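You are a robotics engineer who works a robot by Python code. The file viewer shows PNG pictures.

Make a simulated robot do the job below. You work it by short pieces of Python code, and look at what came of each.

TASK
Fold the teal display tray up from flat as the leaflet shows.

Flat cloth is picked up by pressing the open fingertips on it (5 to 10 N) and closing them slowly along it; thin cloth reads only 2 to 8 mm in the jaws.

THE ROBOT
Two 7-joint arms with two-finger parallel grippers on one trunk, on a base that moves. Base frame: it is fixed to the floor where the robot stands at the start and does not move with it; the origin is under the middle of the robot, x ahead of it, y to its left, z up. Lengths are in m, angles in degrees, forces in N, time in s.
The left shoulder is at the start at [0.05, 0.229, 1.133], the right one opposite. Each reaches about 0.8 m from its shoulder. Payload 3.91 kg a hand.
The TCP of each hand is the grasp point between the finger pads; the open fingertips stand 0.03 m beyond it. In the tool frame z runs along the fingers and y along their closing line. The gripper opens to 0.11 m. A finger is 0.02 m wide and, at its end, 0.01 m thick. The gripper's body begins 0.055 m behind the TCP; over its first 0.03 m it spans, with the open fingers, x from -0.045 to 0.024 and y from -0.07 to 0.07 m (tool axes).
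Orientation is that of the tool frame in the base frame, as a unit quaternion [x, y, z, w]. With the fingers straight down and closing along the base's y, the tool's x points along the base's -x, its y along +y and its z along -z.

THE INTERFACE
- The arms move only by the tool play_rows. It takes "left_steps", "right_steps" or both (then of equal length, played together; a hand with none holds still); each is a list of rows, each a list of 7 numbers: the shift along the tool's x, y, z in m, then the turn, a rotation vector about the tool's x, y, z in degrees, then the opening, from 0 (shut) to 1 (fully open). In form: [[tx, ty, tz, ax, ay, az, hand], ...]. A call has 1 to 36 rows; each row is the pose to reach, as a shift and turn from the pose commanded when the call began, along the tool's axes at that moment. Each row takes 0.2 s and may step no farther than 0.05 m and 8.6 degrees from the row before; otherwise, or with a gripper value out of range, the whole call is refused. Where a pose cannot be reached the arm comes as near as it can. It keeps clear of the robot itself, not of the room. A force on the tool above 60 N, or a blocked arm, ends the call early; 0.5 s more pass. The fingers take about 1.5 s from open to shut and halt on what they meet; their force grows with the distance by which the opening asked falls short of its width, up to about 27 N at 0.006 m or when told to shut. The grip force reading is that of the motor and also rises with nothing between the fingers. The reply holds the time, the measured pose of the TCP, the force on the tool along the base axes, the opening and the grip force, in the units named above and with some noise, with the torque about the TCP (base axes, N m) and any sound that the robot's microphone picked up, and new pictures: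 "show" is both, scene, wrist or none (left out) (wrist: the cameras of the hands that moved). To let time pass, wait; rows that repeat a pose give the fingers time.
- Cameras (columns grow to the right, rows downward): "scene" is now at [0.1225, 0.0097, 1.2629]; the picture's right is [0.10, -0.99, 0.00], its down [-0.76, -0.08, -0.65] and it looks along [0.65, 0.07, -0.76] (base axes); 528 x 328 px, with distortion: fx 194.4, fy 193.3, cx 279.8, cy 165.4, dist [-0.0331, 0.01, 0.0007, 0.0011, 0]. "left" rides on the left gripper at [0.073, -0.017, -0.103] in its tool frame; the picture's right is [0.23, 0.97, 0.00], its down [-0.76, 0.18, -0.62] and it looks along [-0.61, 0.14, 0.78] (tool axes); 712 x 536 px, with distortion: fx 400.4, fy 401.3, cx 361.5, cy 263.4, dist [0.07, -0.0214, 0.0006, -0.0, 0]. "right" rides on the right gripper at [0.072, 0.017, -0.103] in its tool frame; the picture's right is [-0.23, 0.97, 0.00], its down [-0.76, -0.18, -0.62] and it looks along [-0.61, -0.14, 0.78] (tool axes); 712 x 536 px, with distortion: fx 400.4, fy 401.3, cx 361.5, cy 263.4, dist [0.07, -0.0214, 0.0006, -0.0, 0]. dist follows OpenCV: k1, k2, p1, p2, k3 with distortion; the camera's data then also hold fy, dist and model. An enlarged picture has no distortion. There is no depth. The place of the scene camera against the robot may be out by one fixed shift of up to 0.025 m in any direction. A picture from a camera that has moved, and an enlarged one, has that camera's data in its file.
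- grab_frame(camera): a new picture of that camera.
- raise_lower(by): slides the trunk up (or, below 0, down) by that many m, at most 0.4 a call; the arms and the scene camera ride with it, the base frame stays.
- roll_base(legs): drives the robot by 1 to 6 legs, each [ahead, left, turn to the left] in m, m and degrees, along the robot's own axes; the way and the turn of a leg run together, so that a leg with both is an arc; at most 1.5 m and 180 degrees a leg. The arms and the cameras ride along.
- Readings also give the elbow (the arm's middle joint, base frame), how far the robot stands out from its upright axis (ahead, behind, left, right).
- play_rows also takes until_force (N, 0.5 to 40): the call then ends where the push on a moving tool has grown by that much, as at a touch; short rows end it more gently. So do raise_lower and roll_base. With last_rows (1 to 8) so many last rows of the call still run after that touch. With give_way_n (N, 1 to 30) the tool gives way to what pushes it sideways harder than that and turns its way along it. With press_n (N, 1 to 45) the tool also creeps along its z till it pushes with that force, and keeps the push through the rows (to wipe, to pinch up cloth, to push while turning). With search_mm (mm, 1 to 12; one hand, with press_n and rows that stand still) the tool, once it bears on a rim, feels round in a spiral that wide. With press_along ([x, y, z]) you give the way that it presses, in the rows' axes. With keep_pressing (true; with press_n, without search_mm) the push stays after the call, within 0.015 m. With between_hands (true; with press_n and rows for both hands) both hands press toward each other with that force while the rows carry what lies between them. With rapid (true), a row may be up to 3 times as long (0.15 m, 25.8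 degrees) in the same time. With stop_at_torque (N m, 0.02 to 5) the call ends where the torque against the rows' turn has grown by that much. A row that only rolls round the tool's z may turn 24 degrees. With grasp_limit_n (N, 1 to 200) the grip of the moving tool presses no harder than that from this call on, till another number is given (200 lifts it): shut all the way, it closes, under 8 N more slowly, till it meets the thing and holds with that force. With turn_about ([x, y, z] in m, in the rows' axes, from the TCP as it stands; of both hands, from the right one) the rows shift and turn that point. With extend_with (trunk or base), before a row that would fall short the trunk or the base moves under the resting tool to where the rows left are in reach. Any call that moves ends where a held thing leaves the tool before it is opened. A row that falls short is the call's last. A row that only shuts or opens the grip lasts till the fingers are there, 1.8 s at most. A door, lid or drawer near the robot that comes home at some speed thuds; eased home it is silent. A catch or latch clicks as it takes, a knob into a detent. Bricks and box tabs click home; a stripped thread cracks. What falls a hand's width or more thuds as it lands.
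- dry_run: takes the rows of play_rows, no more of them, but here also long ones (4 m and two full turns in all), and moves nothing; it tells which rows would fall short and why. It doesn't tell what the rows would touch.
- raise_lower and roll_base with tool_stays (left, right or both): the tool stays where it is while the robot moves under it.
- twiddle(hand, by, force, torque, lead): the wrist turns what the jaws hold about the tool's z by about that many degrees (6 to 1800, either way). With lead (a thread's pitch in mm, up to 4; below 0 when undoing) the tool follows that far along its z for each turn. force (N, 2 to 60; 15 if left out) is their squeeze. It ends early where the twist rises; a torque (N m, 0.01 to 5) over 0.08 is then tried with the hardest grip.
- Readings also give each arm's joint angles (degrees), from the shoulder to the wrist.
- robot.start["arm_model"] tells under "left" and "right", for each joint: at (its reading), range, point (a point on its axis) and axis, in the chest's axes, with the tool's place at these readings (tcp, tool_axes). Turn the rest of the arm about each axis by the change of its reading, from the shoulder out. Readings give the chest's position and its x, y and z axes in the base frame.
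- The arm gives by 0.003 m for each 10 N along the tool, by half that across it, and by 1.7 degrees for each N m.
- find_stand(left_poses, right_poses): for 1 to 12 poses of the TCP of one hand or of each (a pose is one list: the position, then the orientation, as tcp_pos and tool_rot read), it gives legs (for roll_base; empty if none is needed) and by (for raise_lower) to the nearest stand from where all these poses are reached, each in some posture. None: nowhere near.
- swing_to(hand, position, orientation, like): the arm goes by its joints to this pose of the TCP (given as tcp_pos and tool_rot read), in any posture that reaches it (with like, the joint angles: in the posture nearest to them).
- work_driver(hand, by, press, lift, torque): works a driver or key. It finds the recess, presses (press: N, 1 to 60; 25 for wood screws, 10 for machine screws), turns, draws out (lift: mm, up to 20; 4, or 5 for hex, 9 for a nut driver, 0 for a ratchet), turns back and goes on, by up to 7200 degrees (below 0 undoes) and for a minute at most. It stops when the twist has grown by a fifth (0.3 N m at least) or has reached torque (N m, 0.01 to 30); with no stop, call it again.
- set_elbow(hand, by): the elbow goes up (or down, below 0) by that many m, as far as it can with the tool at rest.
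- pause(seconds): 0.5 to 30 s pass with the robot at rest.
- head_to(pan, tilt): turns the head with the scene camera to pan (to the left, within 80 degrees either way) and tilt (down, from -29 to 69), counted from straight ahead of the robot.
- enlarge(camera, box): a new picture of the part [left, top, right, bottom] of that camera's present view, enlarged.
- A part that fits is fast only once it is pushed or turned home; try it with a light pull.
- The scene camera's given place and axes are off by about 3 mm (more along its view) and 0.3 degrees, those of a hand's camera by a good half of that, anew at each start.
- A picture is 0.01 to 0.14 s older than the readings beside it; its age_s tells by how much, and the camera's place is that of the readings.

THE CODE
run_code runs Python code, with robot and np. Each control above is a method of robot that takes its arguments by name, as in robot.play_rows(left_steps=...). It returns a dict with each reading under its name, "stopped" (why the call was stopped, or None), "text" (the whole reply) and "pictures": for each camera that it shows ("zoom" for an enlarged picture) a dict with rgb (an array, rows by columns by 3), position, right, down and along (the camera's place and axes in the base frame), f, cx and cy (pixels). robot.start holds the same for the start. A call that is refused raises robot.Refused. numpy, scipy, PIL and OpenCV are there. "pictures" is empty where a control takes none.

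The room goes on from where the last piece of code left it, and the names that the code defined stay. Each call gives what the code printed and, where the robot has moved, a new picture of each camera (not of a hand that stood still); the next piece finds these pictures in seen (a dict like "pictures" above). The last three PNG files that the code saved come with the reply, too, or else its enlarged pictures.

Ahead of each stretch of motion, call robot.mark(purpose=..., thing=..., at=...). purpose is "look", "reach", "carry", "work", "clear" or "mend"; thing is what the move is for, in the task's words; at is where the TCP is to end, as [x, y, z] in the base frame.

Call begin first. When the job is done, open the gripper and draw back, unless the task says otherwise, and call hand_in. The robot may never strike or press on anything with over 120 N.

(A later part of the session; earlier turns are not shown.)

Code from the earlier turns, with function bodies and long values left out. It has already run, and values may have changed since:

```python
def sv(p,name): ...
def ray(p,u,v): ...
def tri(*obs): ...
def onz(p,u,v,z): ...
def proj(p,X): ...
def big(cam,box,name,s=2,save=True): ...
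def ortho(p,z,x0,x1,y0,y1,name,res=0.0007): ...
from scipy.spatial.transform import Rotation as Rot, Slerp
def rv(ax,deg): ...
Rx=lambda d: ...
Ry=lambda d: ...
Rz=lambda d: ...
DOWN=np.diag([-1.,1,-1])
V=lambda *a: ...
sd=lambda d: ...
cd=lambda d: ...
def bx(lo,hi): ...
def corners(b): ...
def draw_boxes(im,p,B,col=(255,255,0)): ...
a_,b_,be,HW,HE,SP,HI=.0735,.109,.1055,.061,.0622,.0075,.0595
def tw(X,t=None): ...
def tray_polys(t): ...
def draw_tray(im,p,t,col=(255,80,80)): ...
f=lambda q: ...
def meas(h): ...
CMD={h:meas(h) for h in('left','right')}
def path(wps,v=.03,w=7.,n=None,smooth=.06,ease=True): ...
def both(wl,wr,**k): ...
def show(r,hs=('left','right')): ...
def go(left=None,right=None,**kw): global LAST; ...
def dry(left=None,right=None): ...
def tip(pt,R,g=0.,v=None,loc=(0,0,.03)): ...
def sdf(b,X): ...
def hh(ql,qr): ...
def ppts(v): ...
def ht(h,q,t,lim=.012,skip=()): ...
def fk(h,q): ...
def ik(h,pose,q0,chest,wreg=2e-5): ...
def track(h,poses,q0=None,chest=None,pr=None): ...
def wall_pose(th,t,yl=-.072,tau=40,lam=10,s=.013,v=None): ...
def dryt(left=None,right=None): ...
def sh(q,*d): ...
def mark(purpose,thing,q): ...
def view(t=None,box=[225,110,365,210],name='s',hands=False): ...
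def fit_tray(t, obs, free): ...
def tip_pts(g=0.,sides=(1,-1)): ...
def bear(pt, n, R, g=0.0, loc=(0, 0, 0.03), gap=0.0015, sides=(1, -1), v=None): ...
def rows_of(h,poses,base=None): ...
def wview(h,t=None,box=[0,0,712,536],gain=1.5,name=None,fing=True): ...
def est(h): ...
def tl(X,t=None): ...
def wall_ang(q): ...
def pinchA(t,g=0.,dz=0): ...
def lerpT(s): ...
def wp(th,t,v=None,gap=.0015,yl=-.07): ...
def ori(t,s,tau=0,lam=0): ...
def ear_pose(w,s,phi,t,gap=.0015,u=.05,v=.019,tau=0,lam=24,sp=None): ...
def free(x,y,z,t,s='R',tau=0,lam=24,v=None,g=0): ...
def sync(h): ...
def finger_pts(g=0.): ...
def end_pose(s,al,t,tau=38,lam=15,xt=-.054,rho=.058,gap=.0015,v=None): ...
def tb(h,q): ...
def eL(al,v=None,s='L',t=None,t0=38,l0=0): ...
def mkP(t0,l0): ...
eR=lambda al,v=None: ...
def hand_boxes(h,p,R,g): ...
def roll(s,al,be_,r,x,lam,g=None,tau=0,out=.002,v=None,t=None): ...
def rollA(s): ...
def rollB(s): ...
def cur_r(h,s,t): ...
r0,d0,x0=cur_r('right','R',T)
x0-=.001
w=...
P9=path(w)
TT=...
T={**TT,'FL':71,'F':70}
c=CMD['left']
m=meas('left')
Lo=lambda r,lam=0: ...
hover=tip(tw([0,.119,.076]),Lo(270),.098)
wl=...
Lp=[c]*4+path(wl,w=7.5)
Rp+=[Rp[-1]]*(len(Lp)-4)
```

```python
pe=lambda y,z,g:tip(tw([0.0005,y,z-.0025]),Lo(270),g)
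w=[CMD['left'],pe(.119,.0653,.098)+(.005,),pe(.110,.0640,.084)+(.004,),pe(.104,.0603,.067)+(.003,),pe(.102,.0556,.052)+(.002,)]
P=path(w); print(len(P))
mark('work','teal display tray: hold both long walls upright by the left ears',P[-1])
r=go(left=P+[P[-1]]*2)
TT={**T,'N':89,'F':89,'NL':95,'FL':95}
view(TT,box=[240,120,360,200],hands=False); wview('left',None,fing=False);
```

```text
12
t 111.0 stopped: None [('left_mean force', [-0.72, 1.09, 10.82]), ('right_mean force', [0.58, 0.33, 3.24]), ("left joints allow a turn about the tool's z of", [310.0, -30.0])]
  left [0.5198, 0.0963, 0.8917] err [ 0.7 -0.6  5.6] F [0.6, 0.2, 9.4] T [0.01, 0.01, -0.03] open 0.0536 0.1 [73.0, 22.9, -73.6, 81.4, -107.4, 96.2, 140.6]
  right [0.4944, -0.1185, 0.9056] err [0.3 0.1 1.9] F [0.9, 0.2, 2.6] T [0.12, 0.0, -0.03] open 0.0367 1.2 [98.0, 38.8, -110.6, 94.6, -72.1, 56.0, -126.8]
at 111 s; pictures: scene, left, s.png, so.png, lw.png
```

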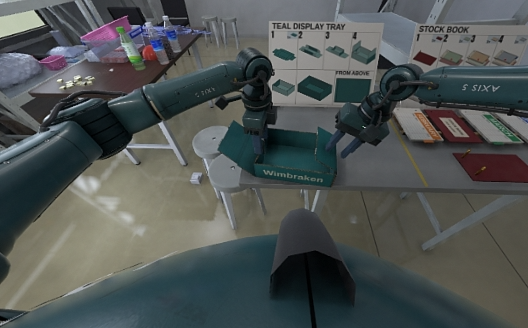

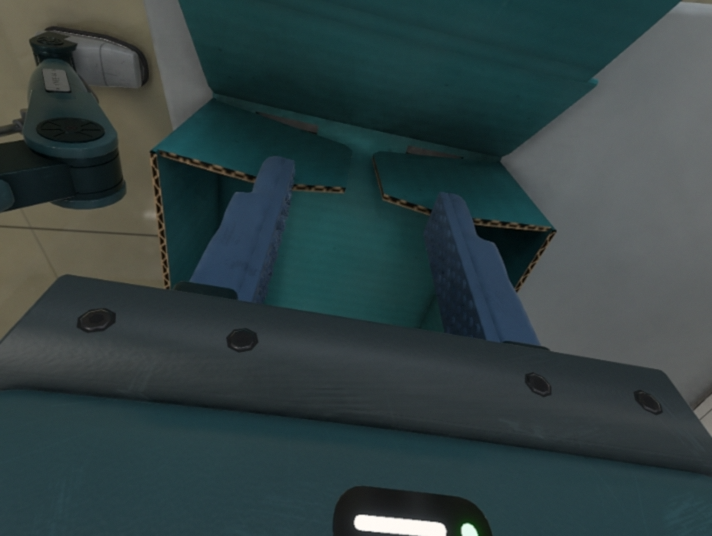

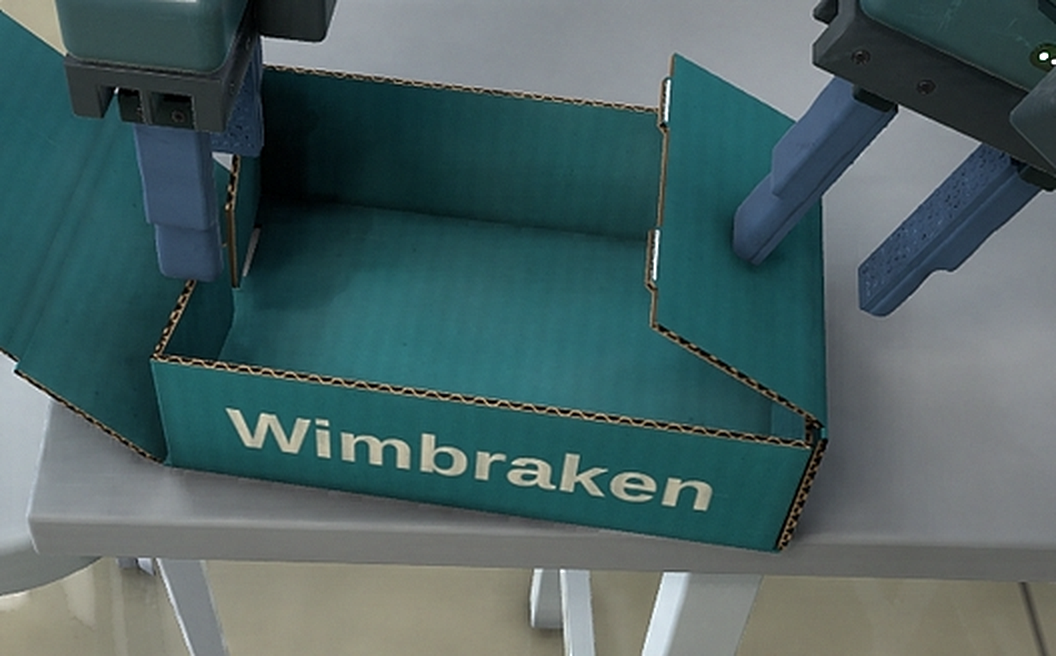

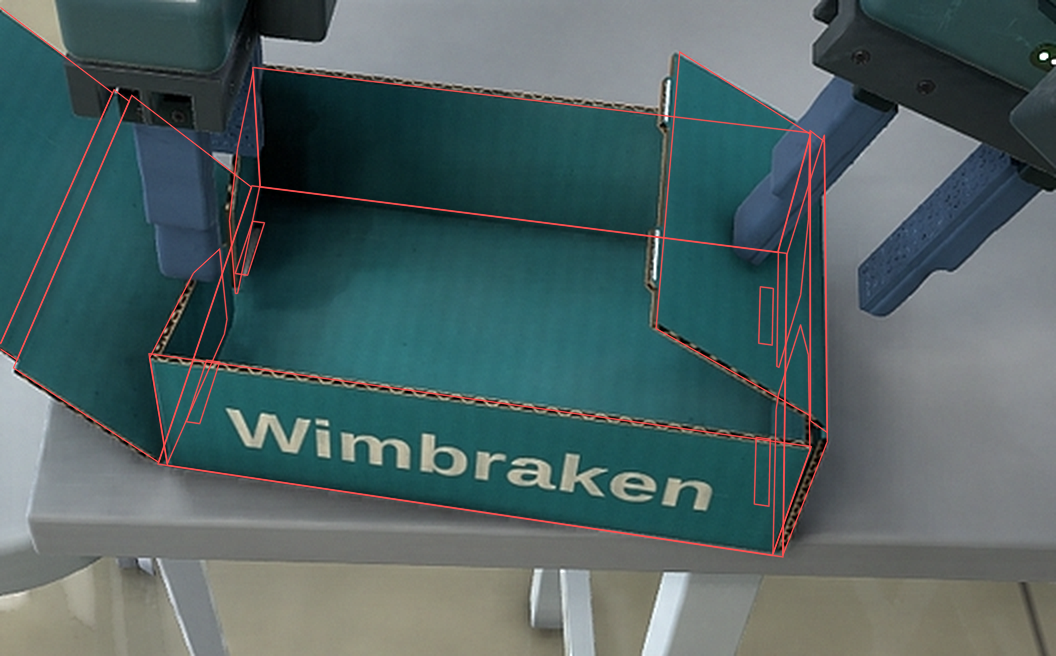

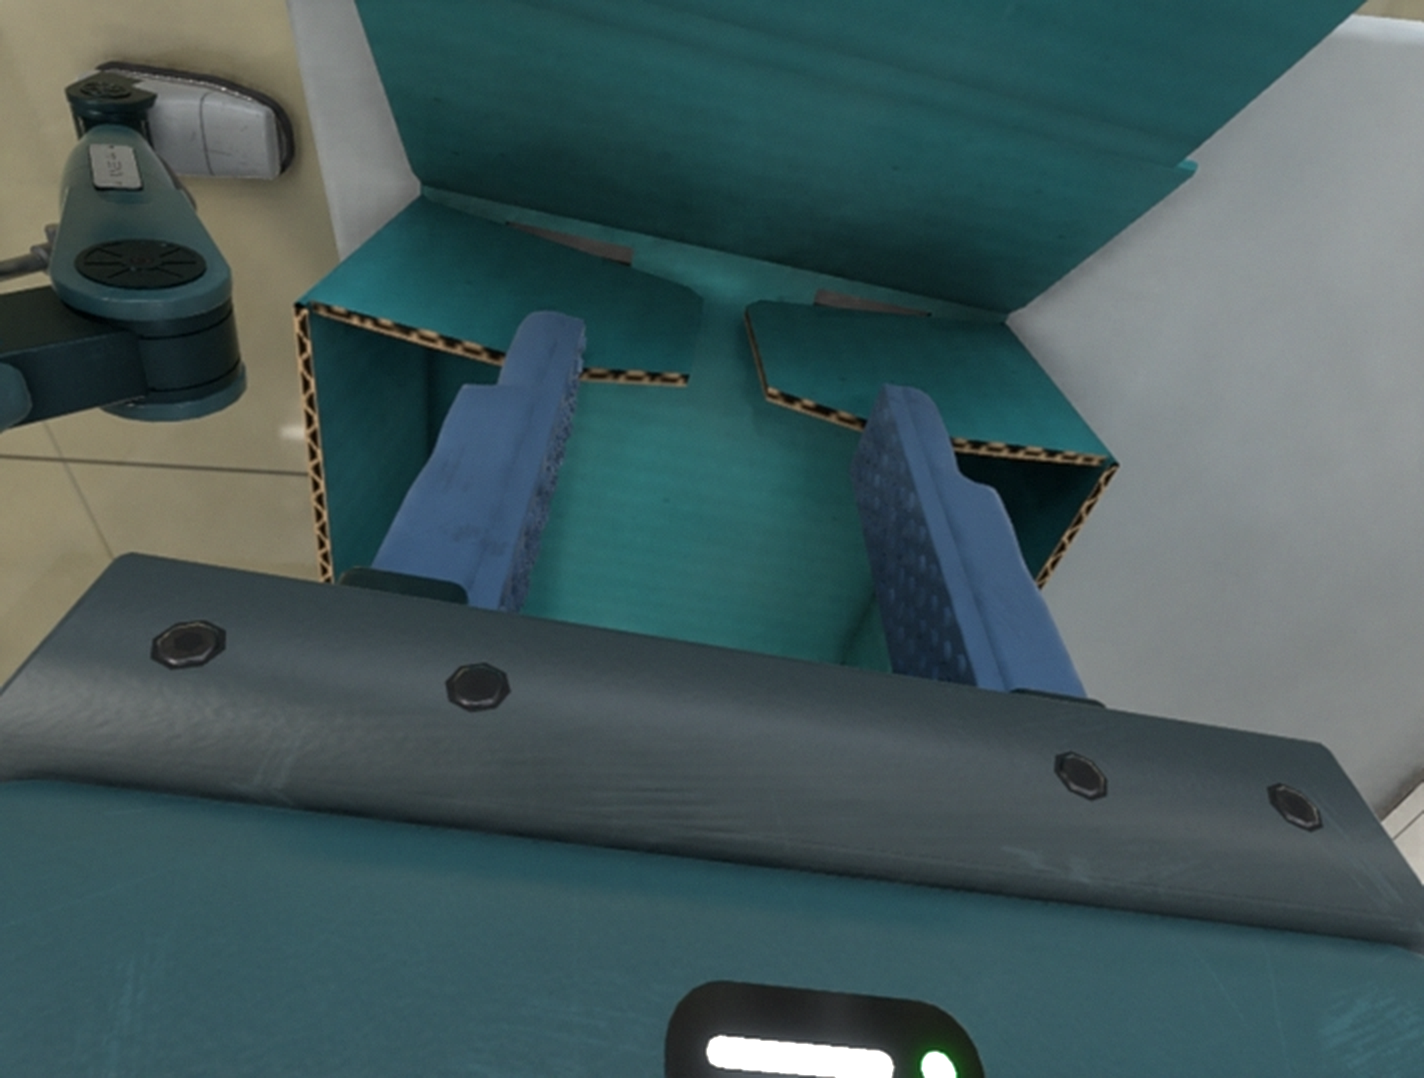

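```python
T=TT
th1=lambda b:float(np.interp(b,[0,60,120,180],[0,52,80,90]))
def roll(s,al,be_,r,x,lam,g=None,tau=0,out=.002,v=None,t=None):
    t=t or T; sy=1 if s=='L' else -1; E=lambda a:V(0,sy*cd(a),sd(a))
    pt=V(x,sy*b_,-.0013)+HE*E(al)+SP*E(al+th1(be_))+r*E(al+be_); R=ori(t,s,tau,lam); n=Rz(t['yaw'])@E(al+be_+90)
    mk=lambda g:bear(tw(pt,t),n,R,g,loc=(0,g/2+.003,.03),sides=(1,),v=v)
    if g is None:
        q=mk(.03); si=b_-sy*tl(q[0]+R@V(0,.015,.03),t)[1]; g=(si+out)/cd(lam)
    return mk(g)
r0,d0,x0=cur_r('right','R',T); print(r0,d0,x0)
spec=[(90,78,r0+.001,20,.036),(90,97,r0+.002,20,.036),(90,118,r0+.004,20,.036),(90,138,r0+.008,16,None),(90,155,r0+.012,7,None)]
w=[CMD['right']]+[roll('R',al,b,rr,x0,lam,g,v=.005) for al,b,rr,lam,g in spec]
for q,(al,b,*_) in zip(w[1:],spec): print(tl(q[0]),q[2],ht('right',q,{**T,'R':al,'R1':th1(b),'R2':b-th1(b)},.008))
P9=path(w); print(len(P9))
mark('work','teal display tray: roll the right inner wall over the ears',P9[-1])
r=go(right=P9+[P9[-1]]*2,until_force=14)
TT={**T,'R':90,'R1':th1(155),'R2':155-th1(155)}
view(TT,box=[285,130,360,190]); wview('right',None,box=[150,0,600,340],fing=False,gain=2);
```

```text
0.026072946119857603 -0.004739623992115867 -0.006904075240183065
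[-0.0069 -0.1063  0.0926] 0.036 [('R', 'tip-1', 4.0), ('R1', 'tip-1', 5.0), ('R2', 'tip+1', -0.2)]
[-0.0069 -0.1038  0.0835] 0.036 [('NR', 'tip-1', 5.0), ('R', 'tip-1', 1.6), ('R1', 'tip-1', 5.8), ('R2', 'tip+1', -0.2)]
[-0.0069 -0.1035  0.0722] 0.036 [('NR', 'tip-1', 4.6), ('FR', 'tip-1', 6.2), ('R', 'tip-1', 1.3), ('R2', 'tip+1', 0.0)]
[-0.0069 -0.1031  0.0625] 0.03361747933077065 [('NR', 'tip-1', 5.5), ('FR', 'tip-1', 6.8), ('R', 'tip-1', 2.0), ('R2', 'tip+1', 0.4)]
[-0.0069 -0.1015  0.0565] 0.02659638535848433 [('NR', 'tip-1', 5.5), ('FR', 'tip-1', 6.7), ('R', 'tip-1', 2.0), ('R1', 'fin-1', 6.5), ('R2', 'tip+1', 0.9)]
12
t 113.9 stopped: None [('left_mean force', [-0.12, 0.41, 10.53]), ('right_mean force', [0.55, 1.13, 3.19]), ("right joints allow a turn about the tool's z of", [300.0, -50.0])]
  left [0.5196, 0.0961, 0.8915] err [ 0.5 -0.8  5.4] F [-0.4, -0.3, 10.3] T [-0.03, 0.09, -0.01] open 0.0528 0.1 [73.0, 22.6, -73.7, 80.8, -107.2, 96.6, 140.4]
  right [0.4978, -0.106, 0.8587] err [ 2.  -0.6 -0.8] F [1.0, 1.3, 3.8] T [0.09, -0.02, 0.03] open 0.0263 0.9 [97.9, 26.7, -117.2, 88.2, -77.7, 60.8, -119.2]
at 114 s; pictures: scene, right, s.png, so.png, rw.png
```

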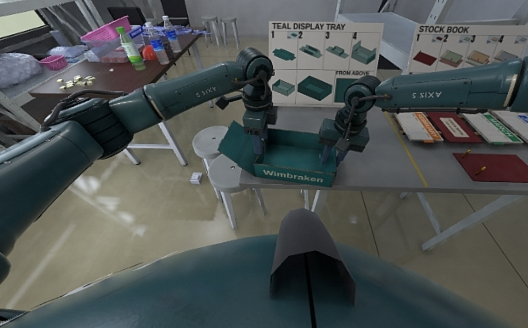

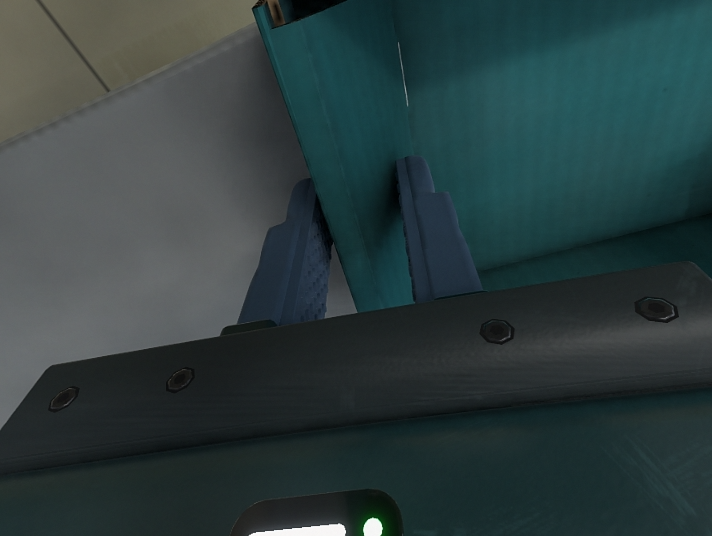

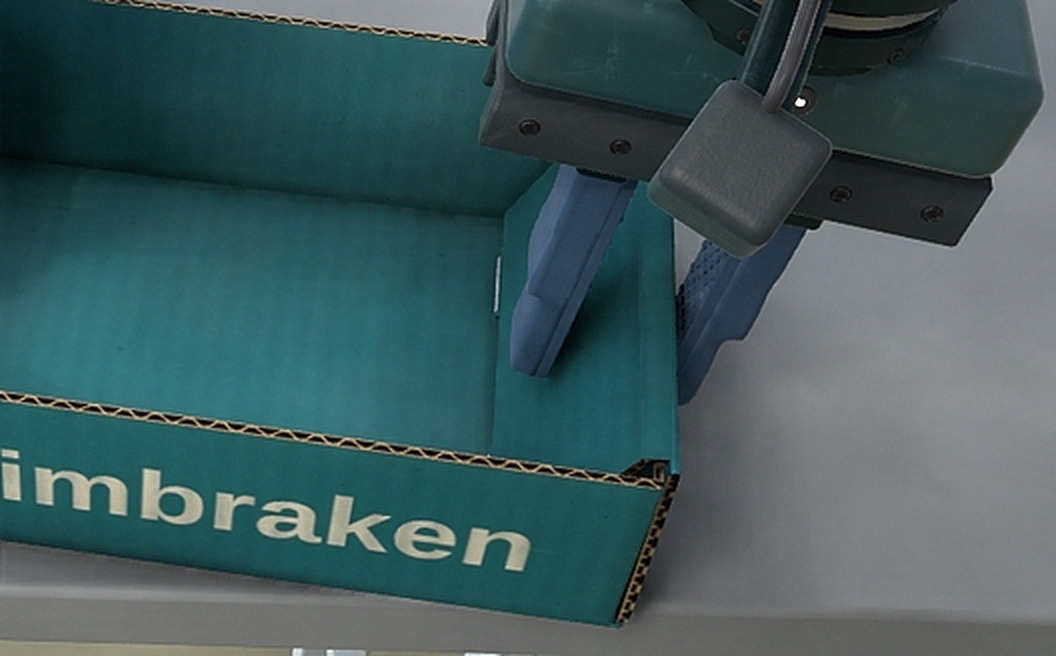

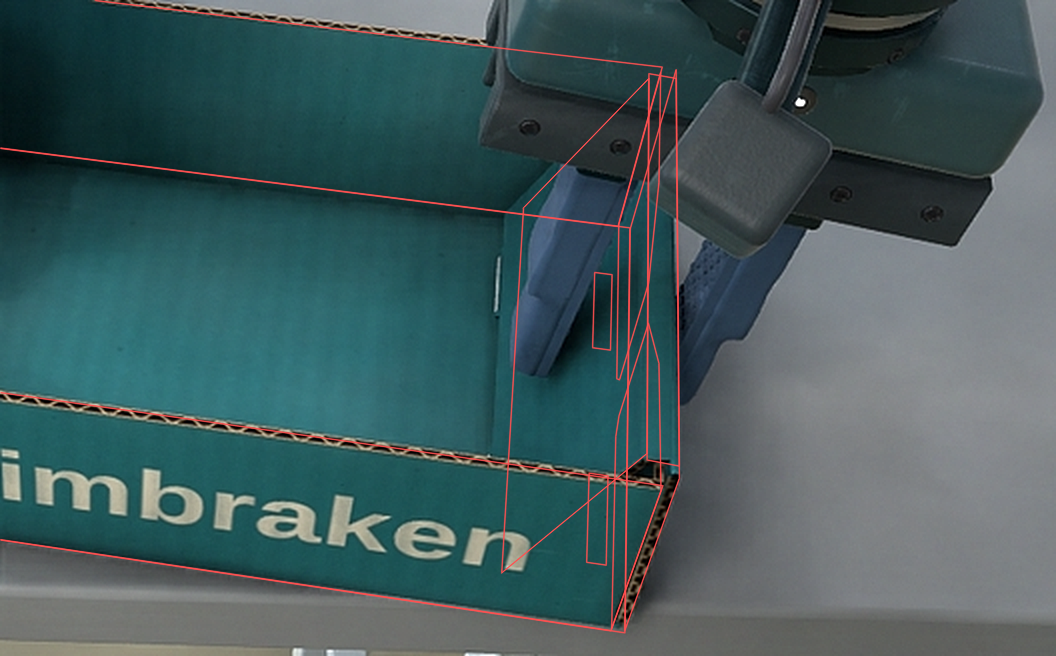

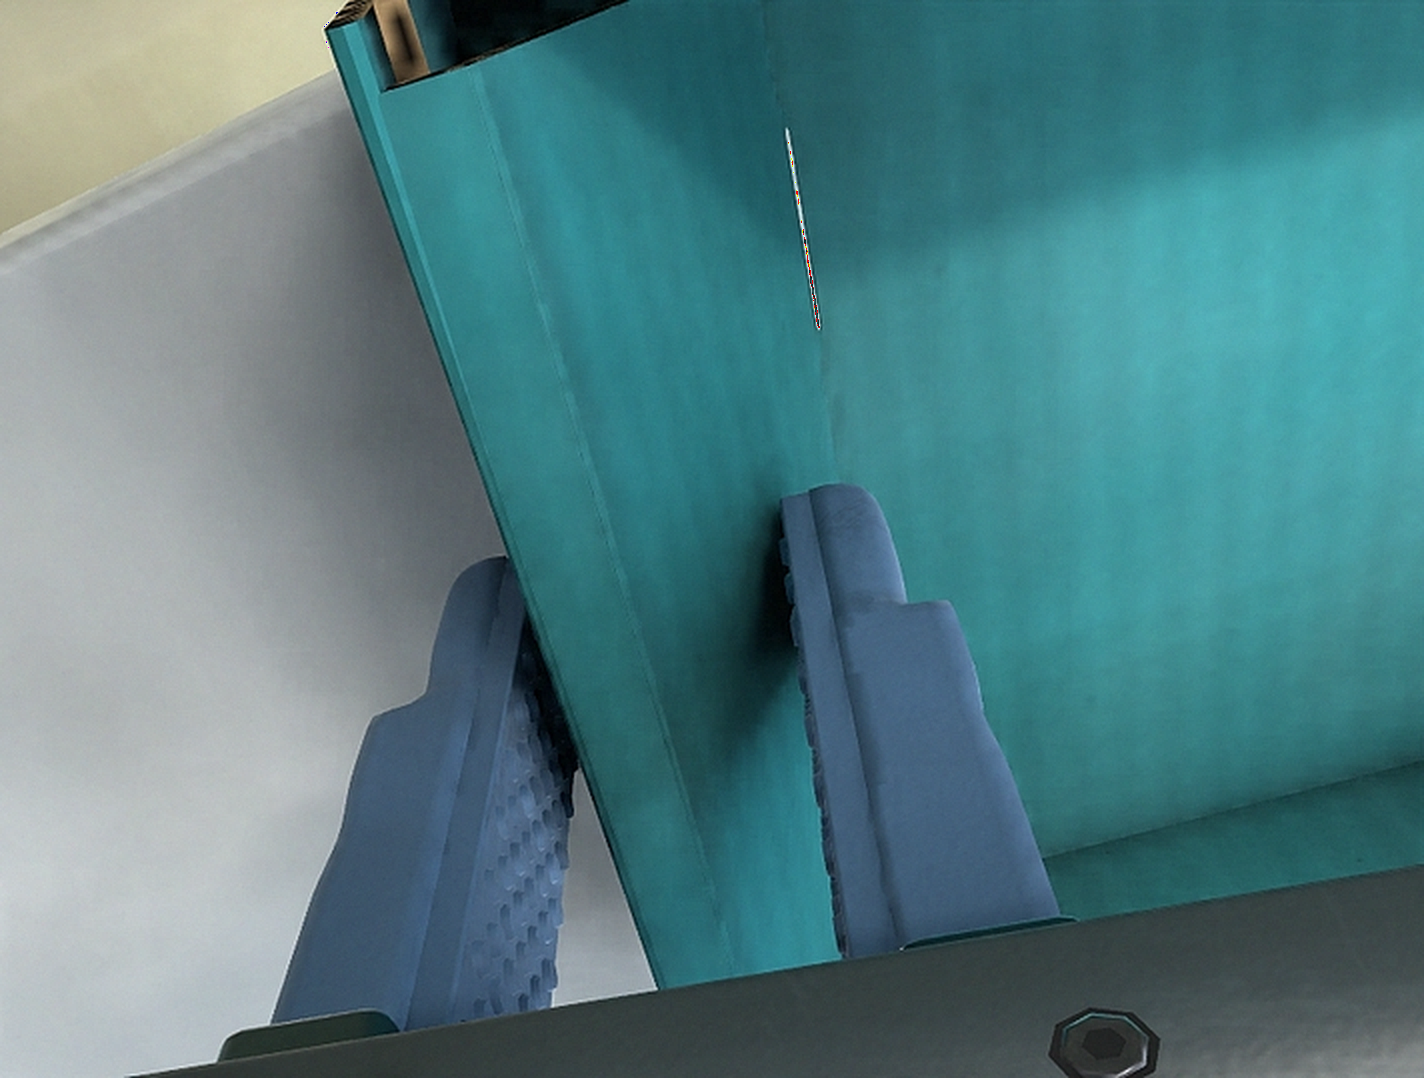

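```python
def sq(s,g,z,x,lam=0,t=None):
    t=t or T; sy=1 if s=='L' else -1
    return tip(tw([x,sy*(b_+.0017-max(g,.0105)/2),z],t),ori(t,s,0,lam),g)
P=[sq('R',.0225,.0245,x0,4),sq('R',.0185,.0225,x0,1.5),sq('R',.0145,.0215,x0),sq('R',.011,.021,x0),sq('R',.007,.0205,x0)]
mark('work','teal display tray: press the right inner wall home',P[-1])
r=go(right=P+[P[-1]]*2); print([l for l in r['text'].split('\n') if not l.startswith(('left','right'))])
TT={**T,'R':90,'R1':90,'R2':90}
view(TT,box=[285,130,360,190]); wview('right',None,box=[150,0,600,340],fing=False,gain=2);
```

```text
t 115.4 stopped: None [('left_mean force', [1.76, -1.01, 9.42]), ('right_mean force', [-2.43, 6.56, 13.86]), ("right joints allow a turn about the tool's z of", [300.0, -50.0])]
  left [0.5196, 0.0962, 0.8915] err [ 0.5 -0.7  5.4] F [2.7, -0.7, 9.6] T [-0.04, 0.08, 0.08] open 0.0533 0.1 [73.0, 22.5, -73.7, 80.7, -107.2, 96.4, 140.4]
  right [0.4977, -0.1055, 0.8584] err [2.2 3.9 4.9] F [-1.8, 7.1, 13.8] T [0.64, -0.14, -0.01] open 0.0206 24.4 [98.8, 23.2, -118.6, 86.5, -78.7, 64.5, -116.9]
['time_s: 115.4', 'trunk travel left (down, up): [-0.353, 0.15]', 'robot x, y, heading: [0.0009, 0.0005, -0.3]', 'stands out: [0.577, 0.295, 0.4, 0.407]', 'chest position: [-0.0006, 0.0019, 1.1327]', 'chest axes: [[1.0, 0.0001, 0.002], [-0.0001, 1.0, -0.0005], [-0.002, 0.0005, 1.0]]', 'head pan, tilt: [5.9, 49.4]']
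at 115 s; pictures: scene, right, s.png, so.png, rw.png
```

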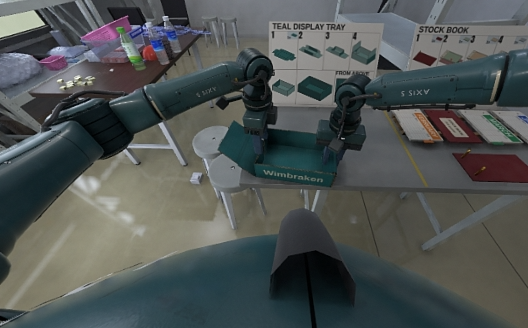

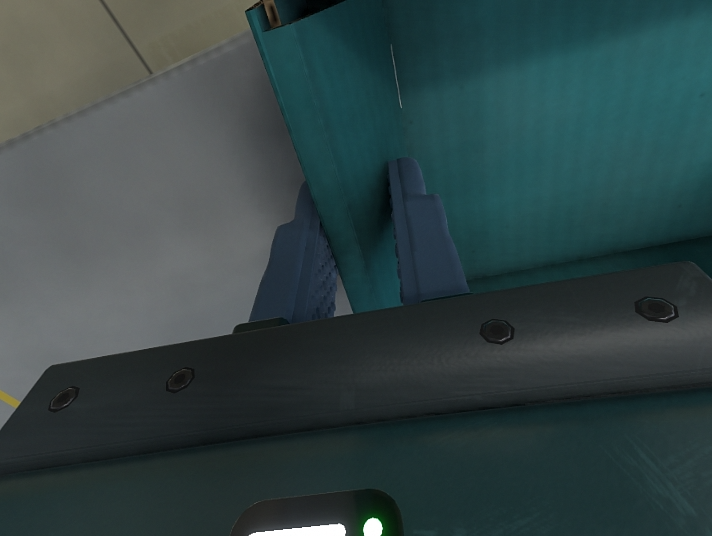

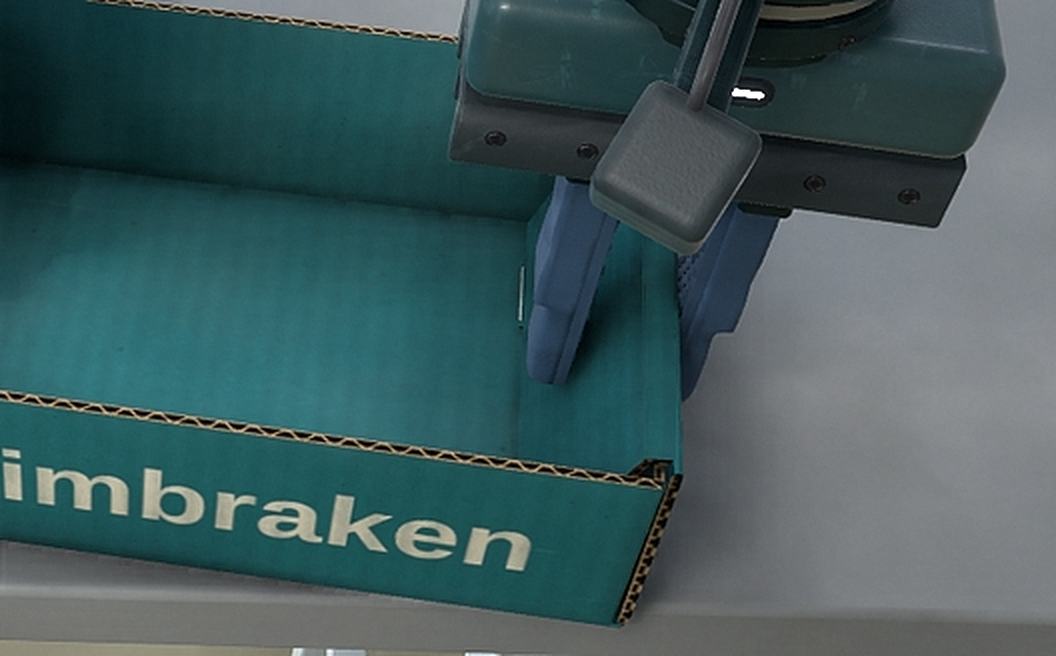

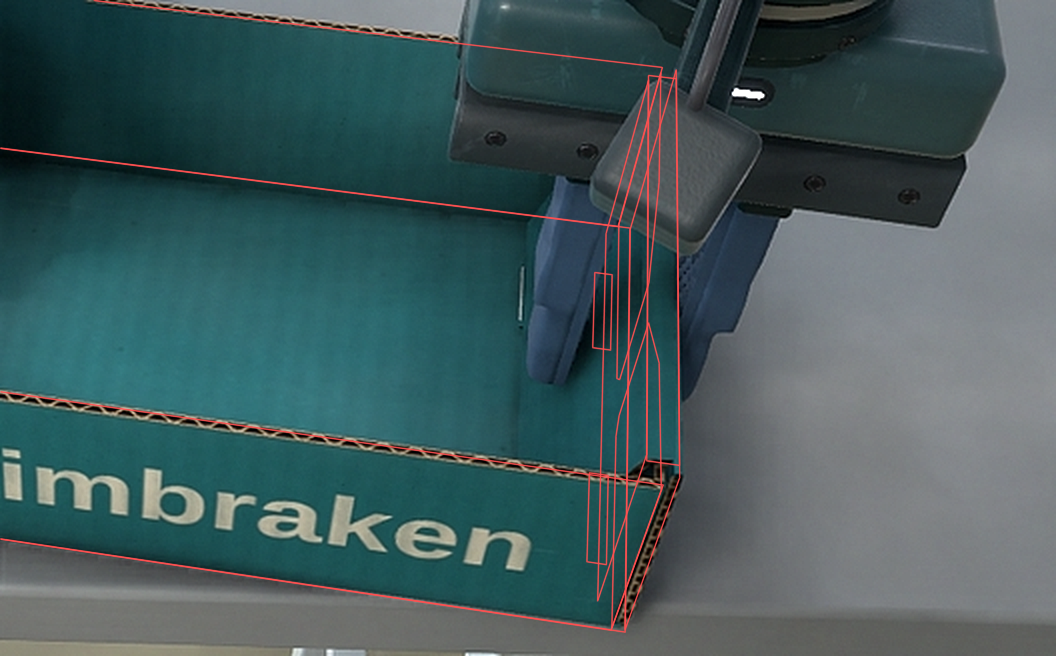

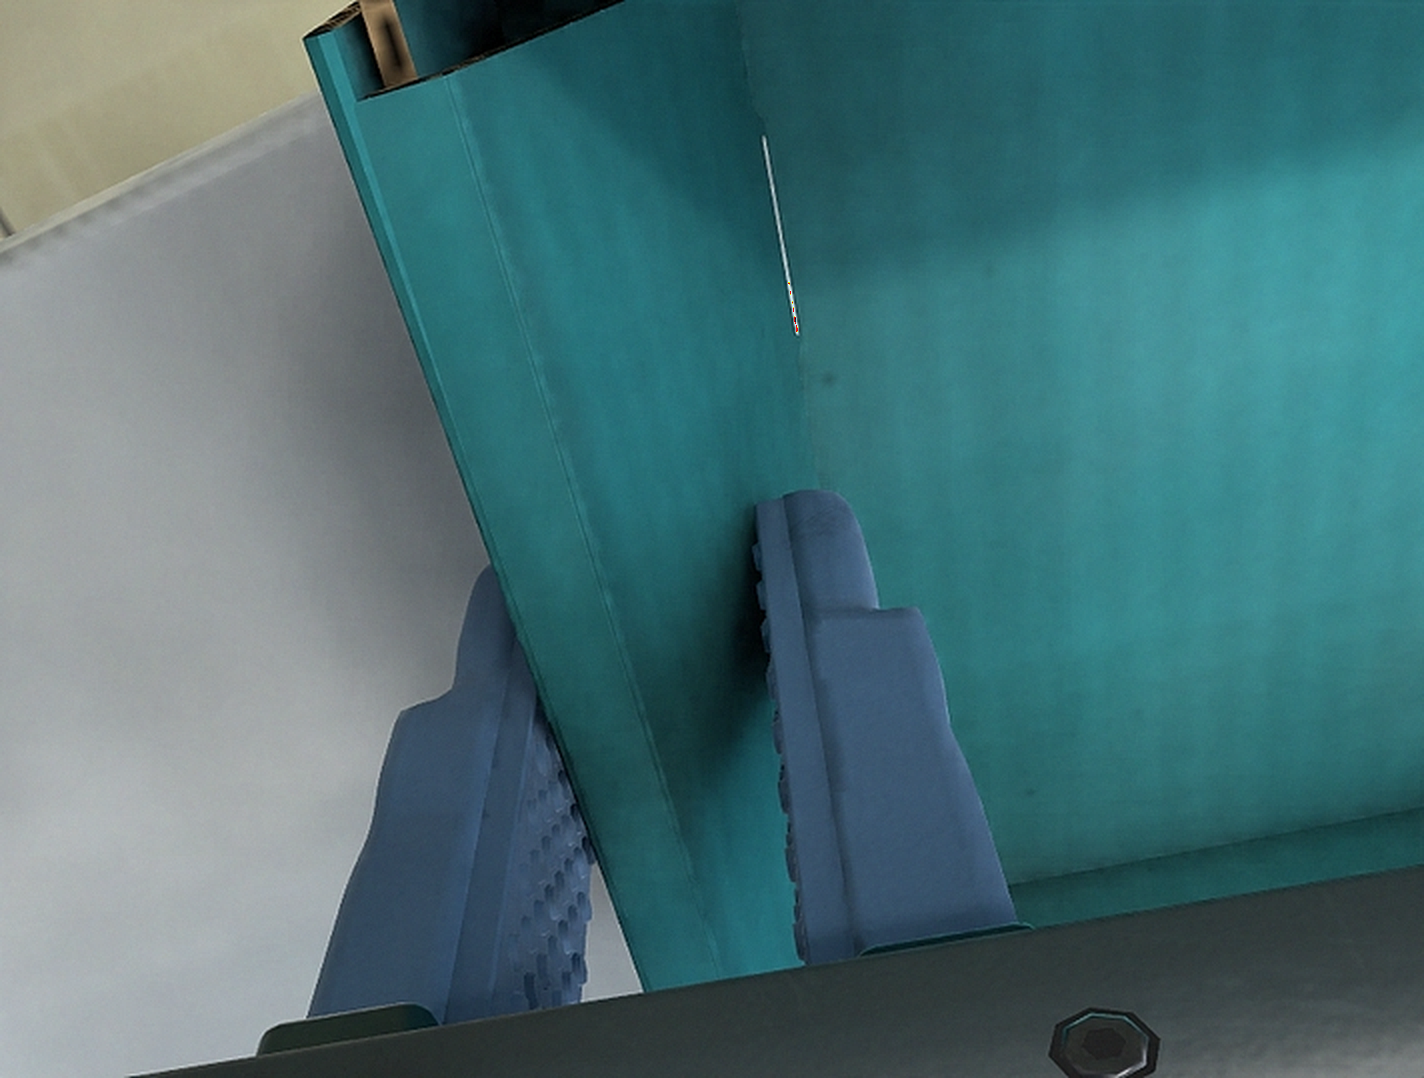

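```python
for z in(0,.002,.004): print(z,'tab',tl(onz('s',519,295,.803+z)),'corner',tl(onz('s',527,222,.803+z)),'wrist tab',tl(onz('rw',783,235,.803+z)))
print('spine',[tl(onz('rw',u,v,.803+.062)) for u,v in((305,38),(360,100),(447,78),(650,990),(725,990))])
print(tl(meas('right')[0]),np.degrees(Rot.from_matrix(CMD['right'][1].T@meas('right')[1]).as_rotvec()))
view(None,box=[322,160,346,190],name='e')
view(None,box=[312,140,340,170],name='e2')
wview('right',None,box=[230,0,420,130],fing=False,gain=2.);
```

```text
0 tab [ 0.0397 -0.0777  0.    ] corner [ 0.0703 -0.0788  0.    ] wrist tab [-0.0366 -0.0782  0.    ]
0.002 tab [ 0.0377 -0.0775  0.002 ] corner [ 0.0682 -0.0785  0.002 ] wrist tab [-0.0371 -0.0783  0.002 ]
0.004 tab [ 0.0358 -0.0772  0.004 ] corner [ 0.0661 -0.0783  0.004 ] wrist tab [-0.0376 -0.0784  0.004 ]
spine [array([-0.0717, -0.1094,  0.062 ]), array([-0.0676, -0.1072,  0.062 ]), array([-0.0674, -0.1012,  0.062 ]), array([ 0.0187, -0.1083,  0.062 ]), array([ 0.0207, -0.1005,  0.062 ])]
[-0.005  -0.1014  0.0554] [-1.3787 -0.0608  0.1111]
at 115 s; pictures: e.png, e2.png, rw.png
```

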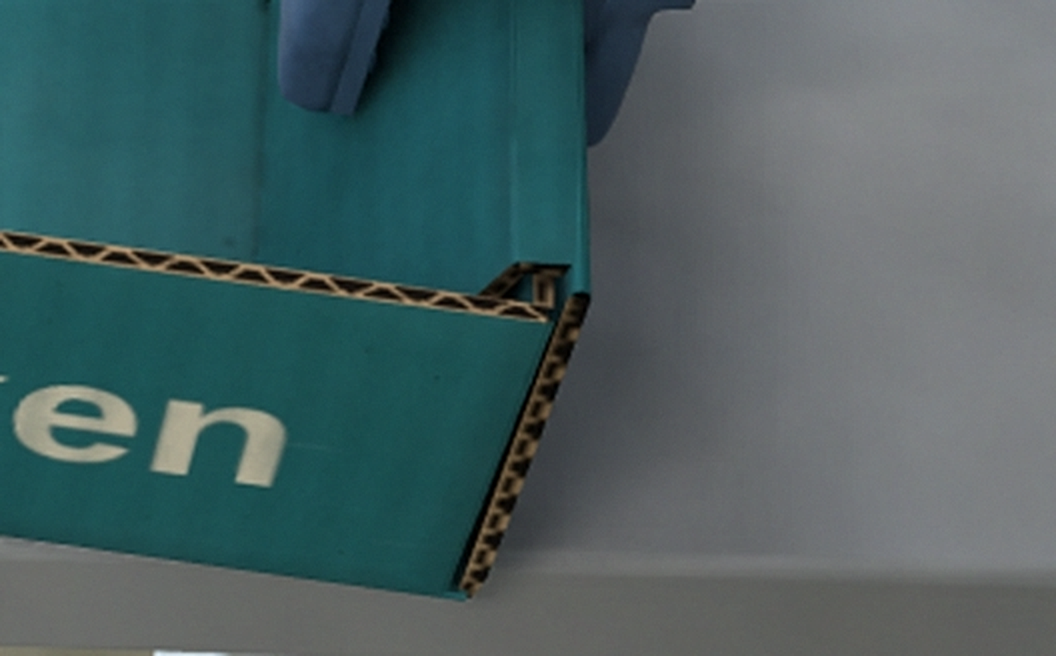

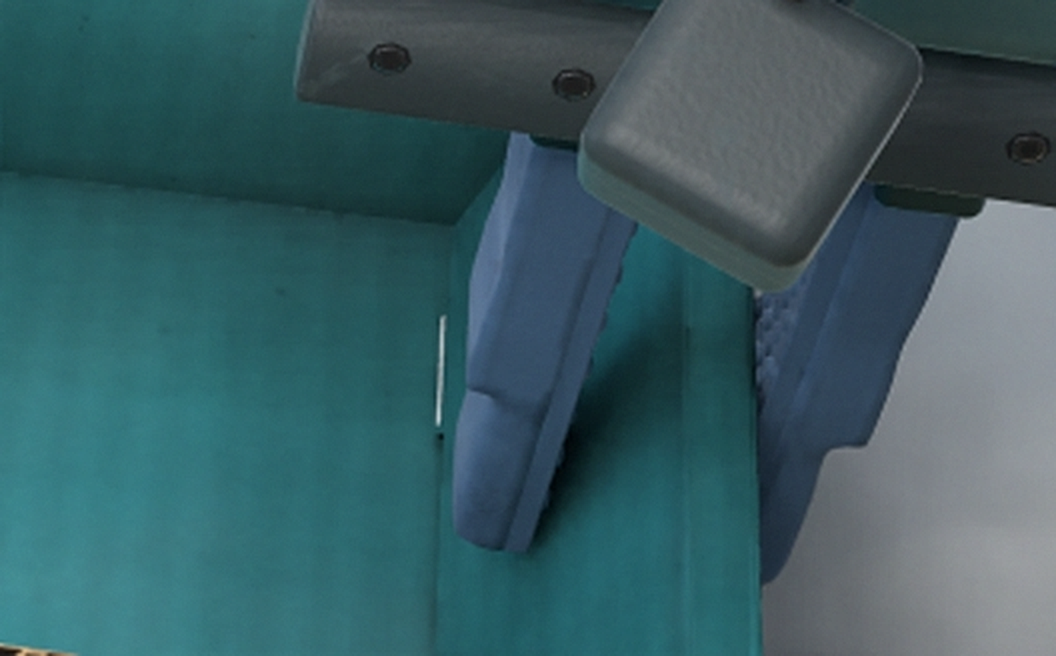

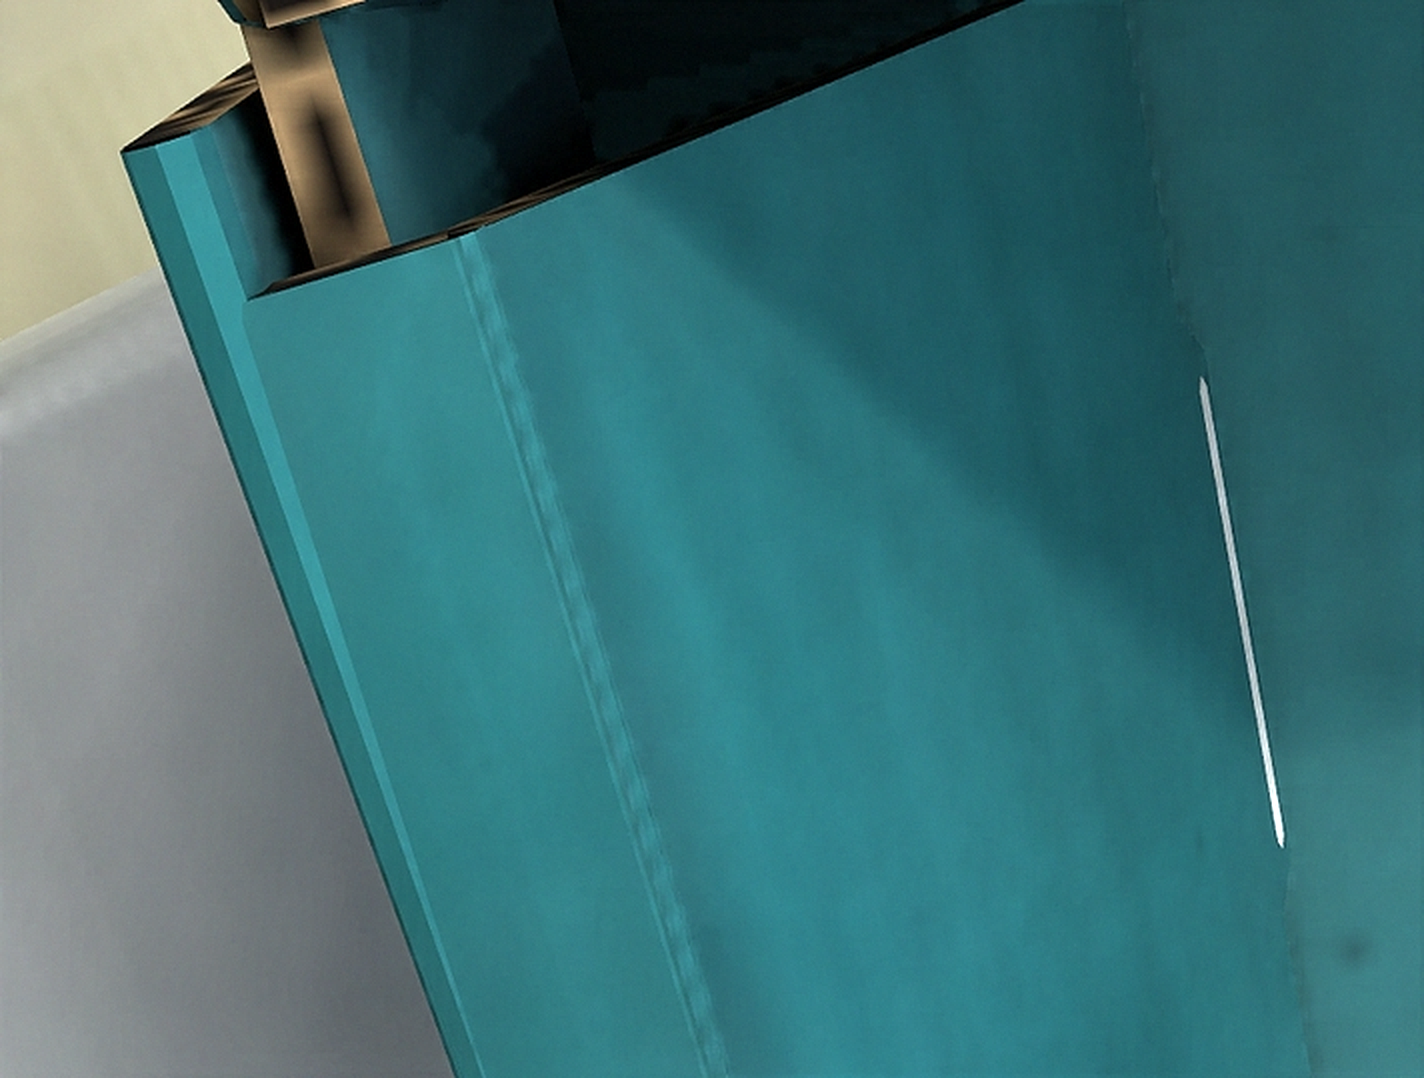

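```python
def sq2(s,g,z,x,lam=0,dy=0): q=sq(s,.0105+dy*2,z,x,lam); return (q[0],q[1],g)
def snd(r): print([l for l in r['text'].split('\n') if not l.startswith(('left','right','time','trunk','robot x','stands','chest','head'))])
x1=x0+.0015
P=[sq2('R',.005,.024,x1,2,.001),sq2('R',.005,.0265,x1,4,.001),sq2('R',.005,.028,x1,6,.001)]
mark('work','teal display tray: press the right inner wall home',P[-1])
r=go(right=P+[P[-1]]*3); snd(r)
view(TT,box=[285,130,360,190]); wview('right',None,box=[150,0,600,340],fing=False,gain=2.);
```

```text
t 116.7 stopped: None [('left_mean force', [0.07, 0.13, 9.7]), ('right_mean force', [-1.15, 0.52, 3.52]), ("right joints allow a turn about the tool's z of", [300.0, -50.0])]
  left [0.5187, 0.0959, 0.8908] err [-0.4 -1.   4.7] F [0.1, -0.5, 10.0] T [0.0, 0.02, 0.06] open 0.0534 0.0 [73.0, 22.5, -73.7, 80.8, -107.2, 96.5, 140.5]
  right [0.4975, -0.1124, 0.8601] err [ 0.7 -0.8 -0.7] F [-1.4, 1.6, 4.3] T [0.1, -0.04, 0.19] open 0.0146 22.6 [98.1, 27.1, -117.2, 88.2, -78.0, 62.1, -119.4]
[]
at 117 s; pictures: scene, right, s.png, so.png, rw.png
```

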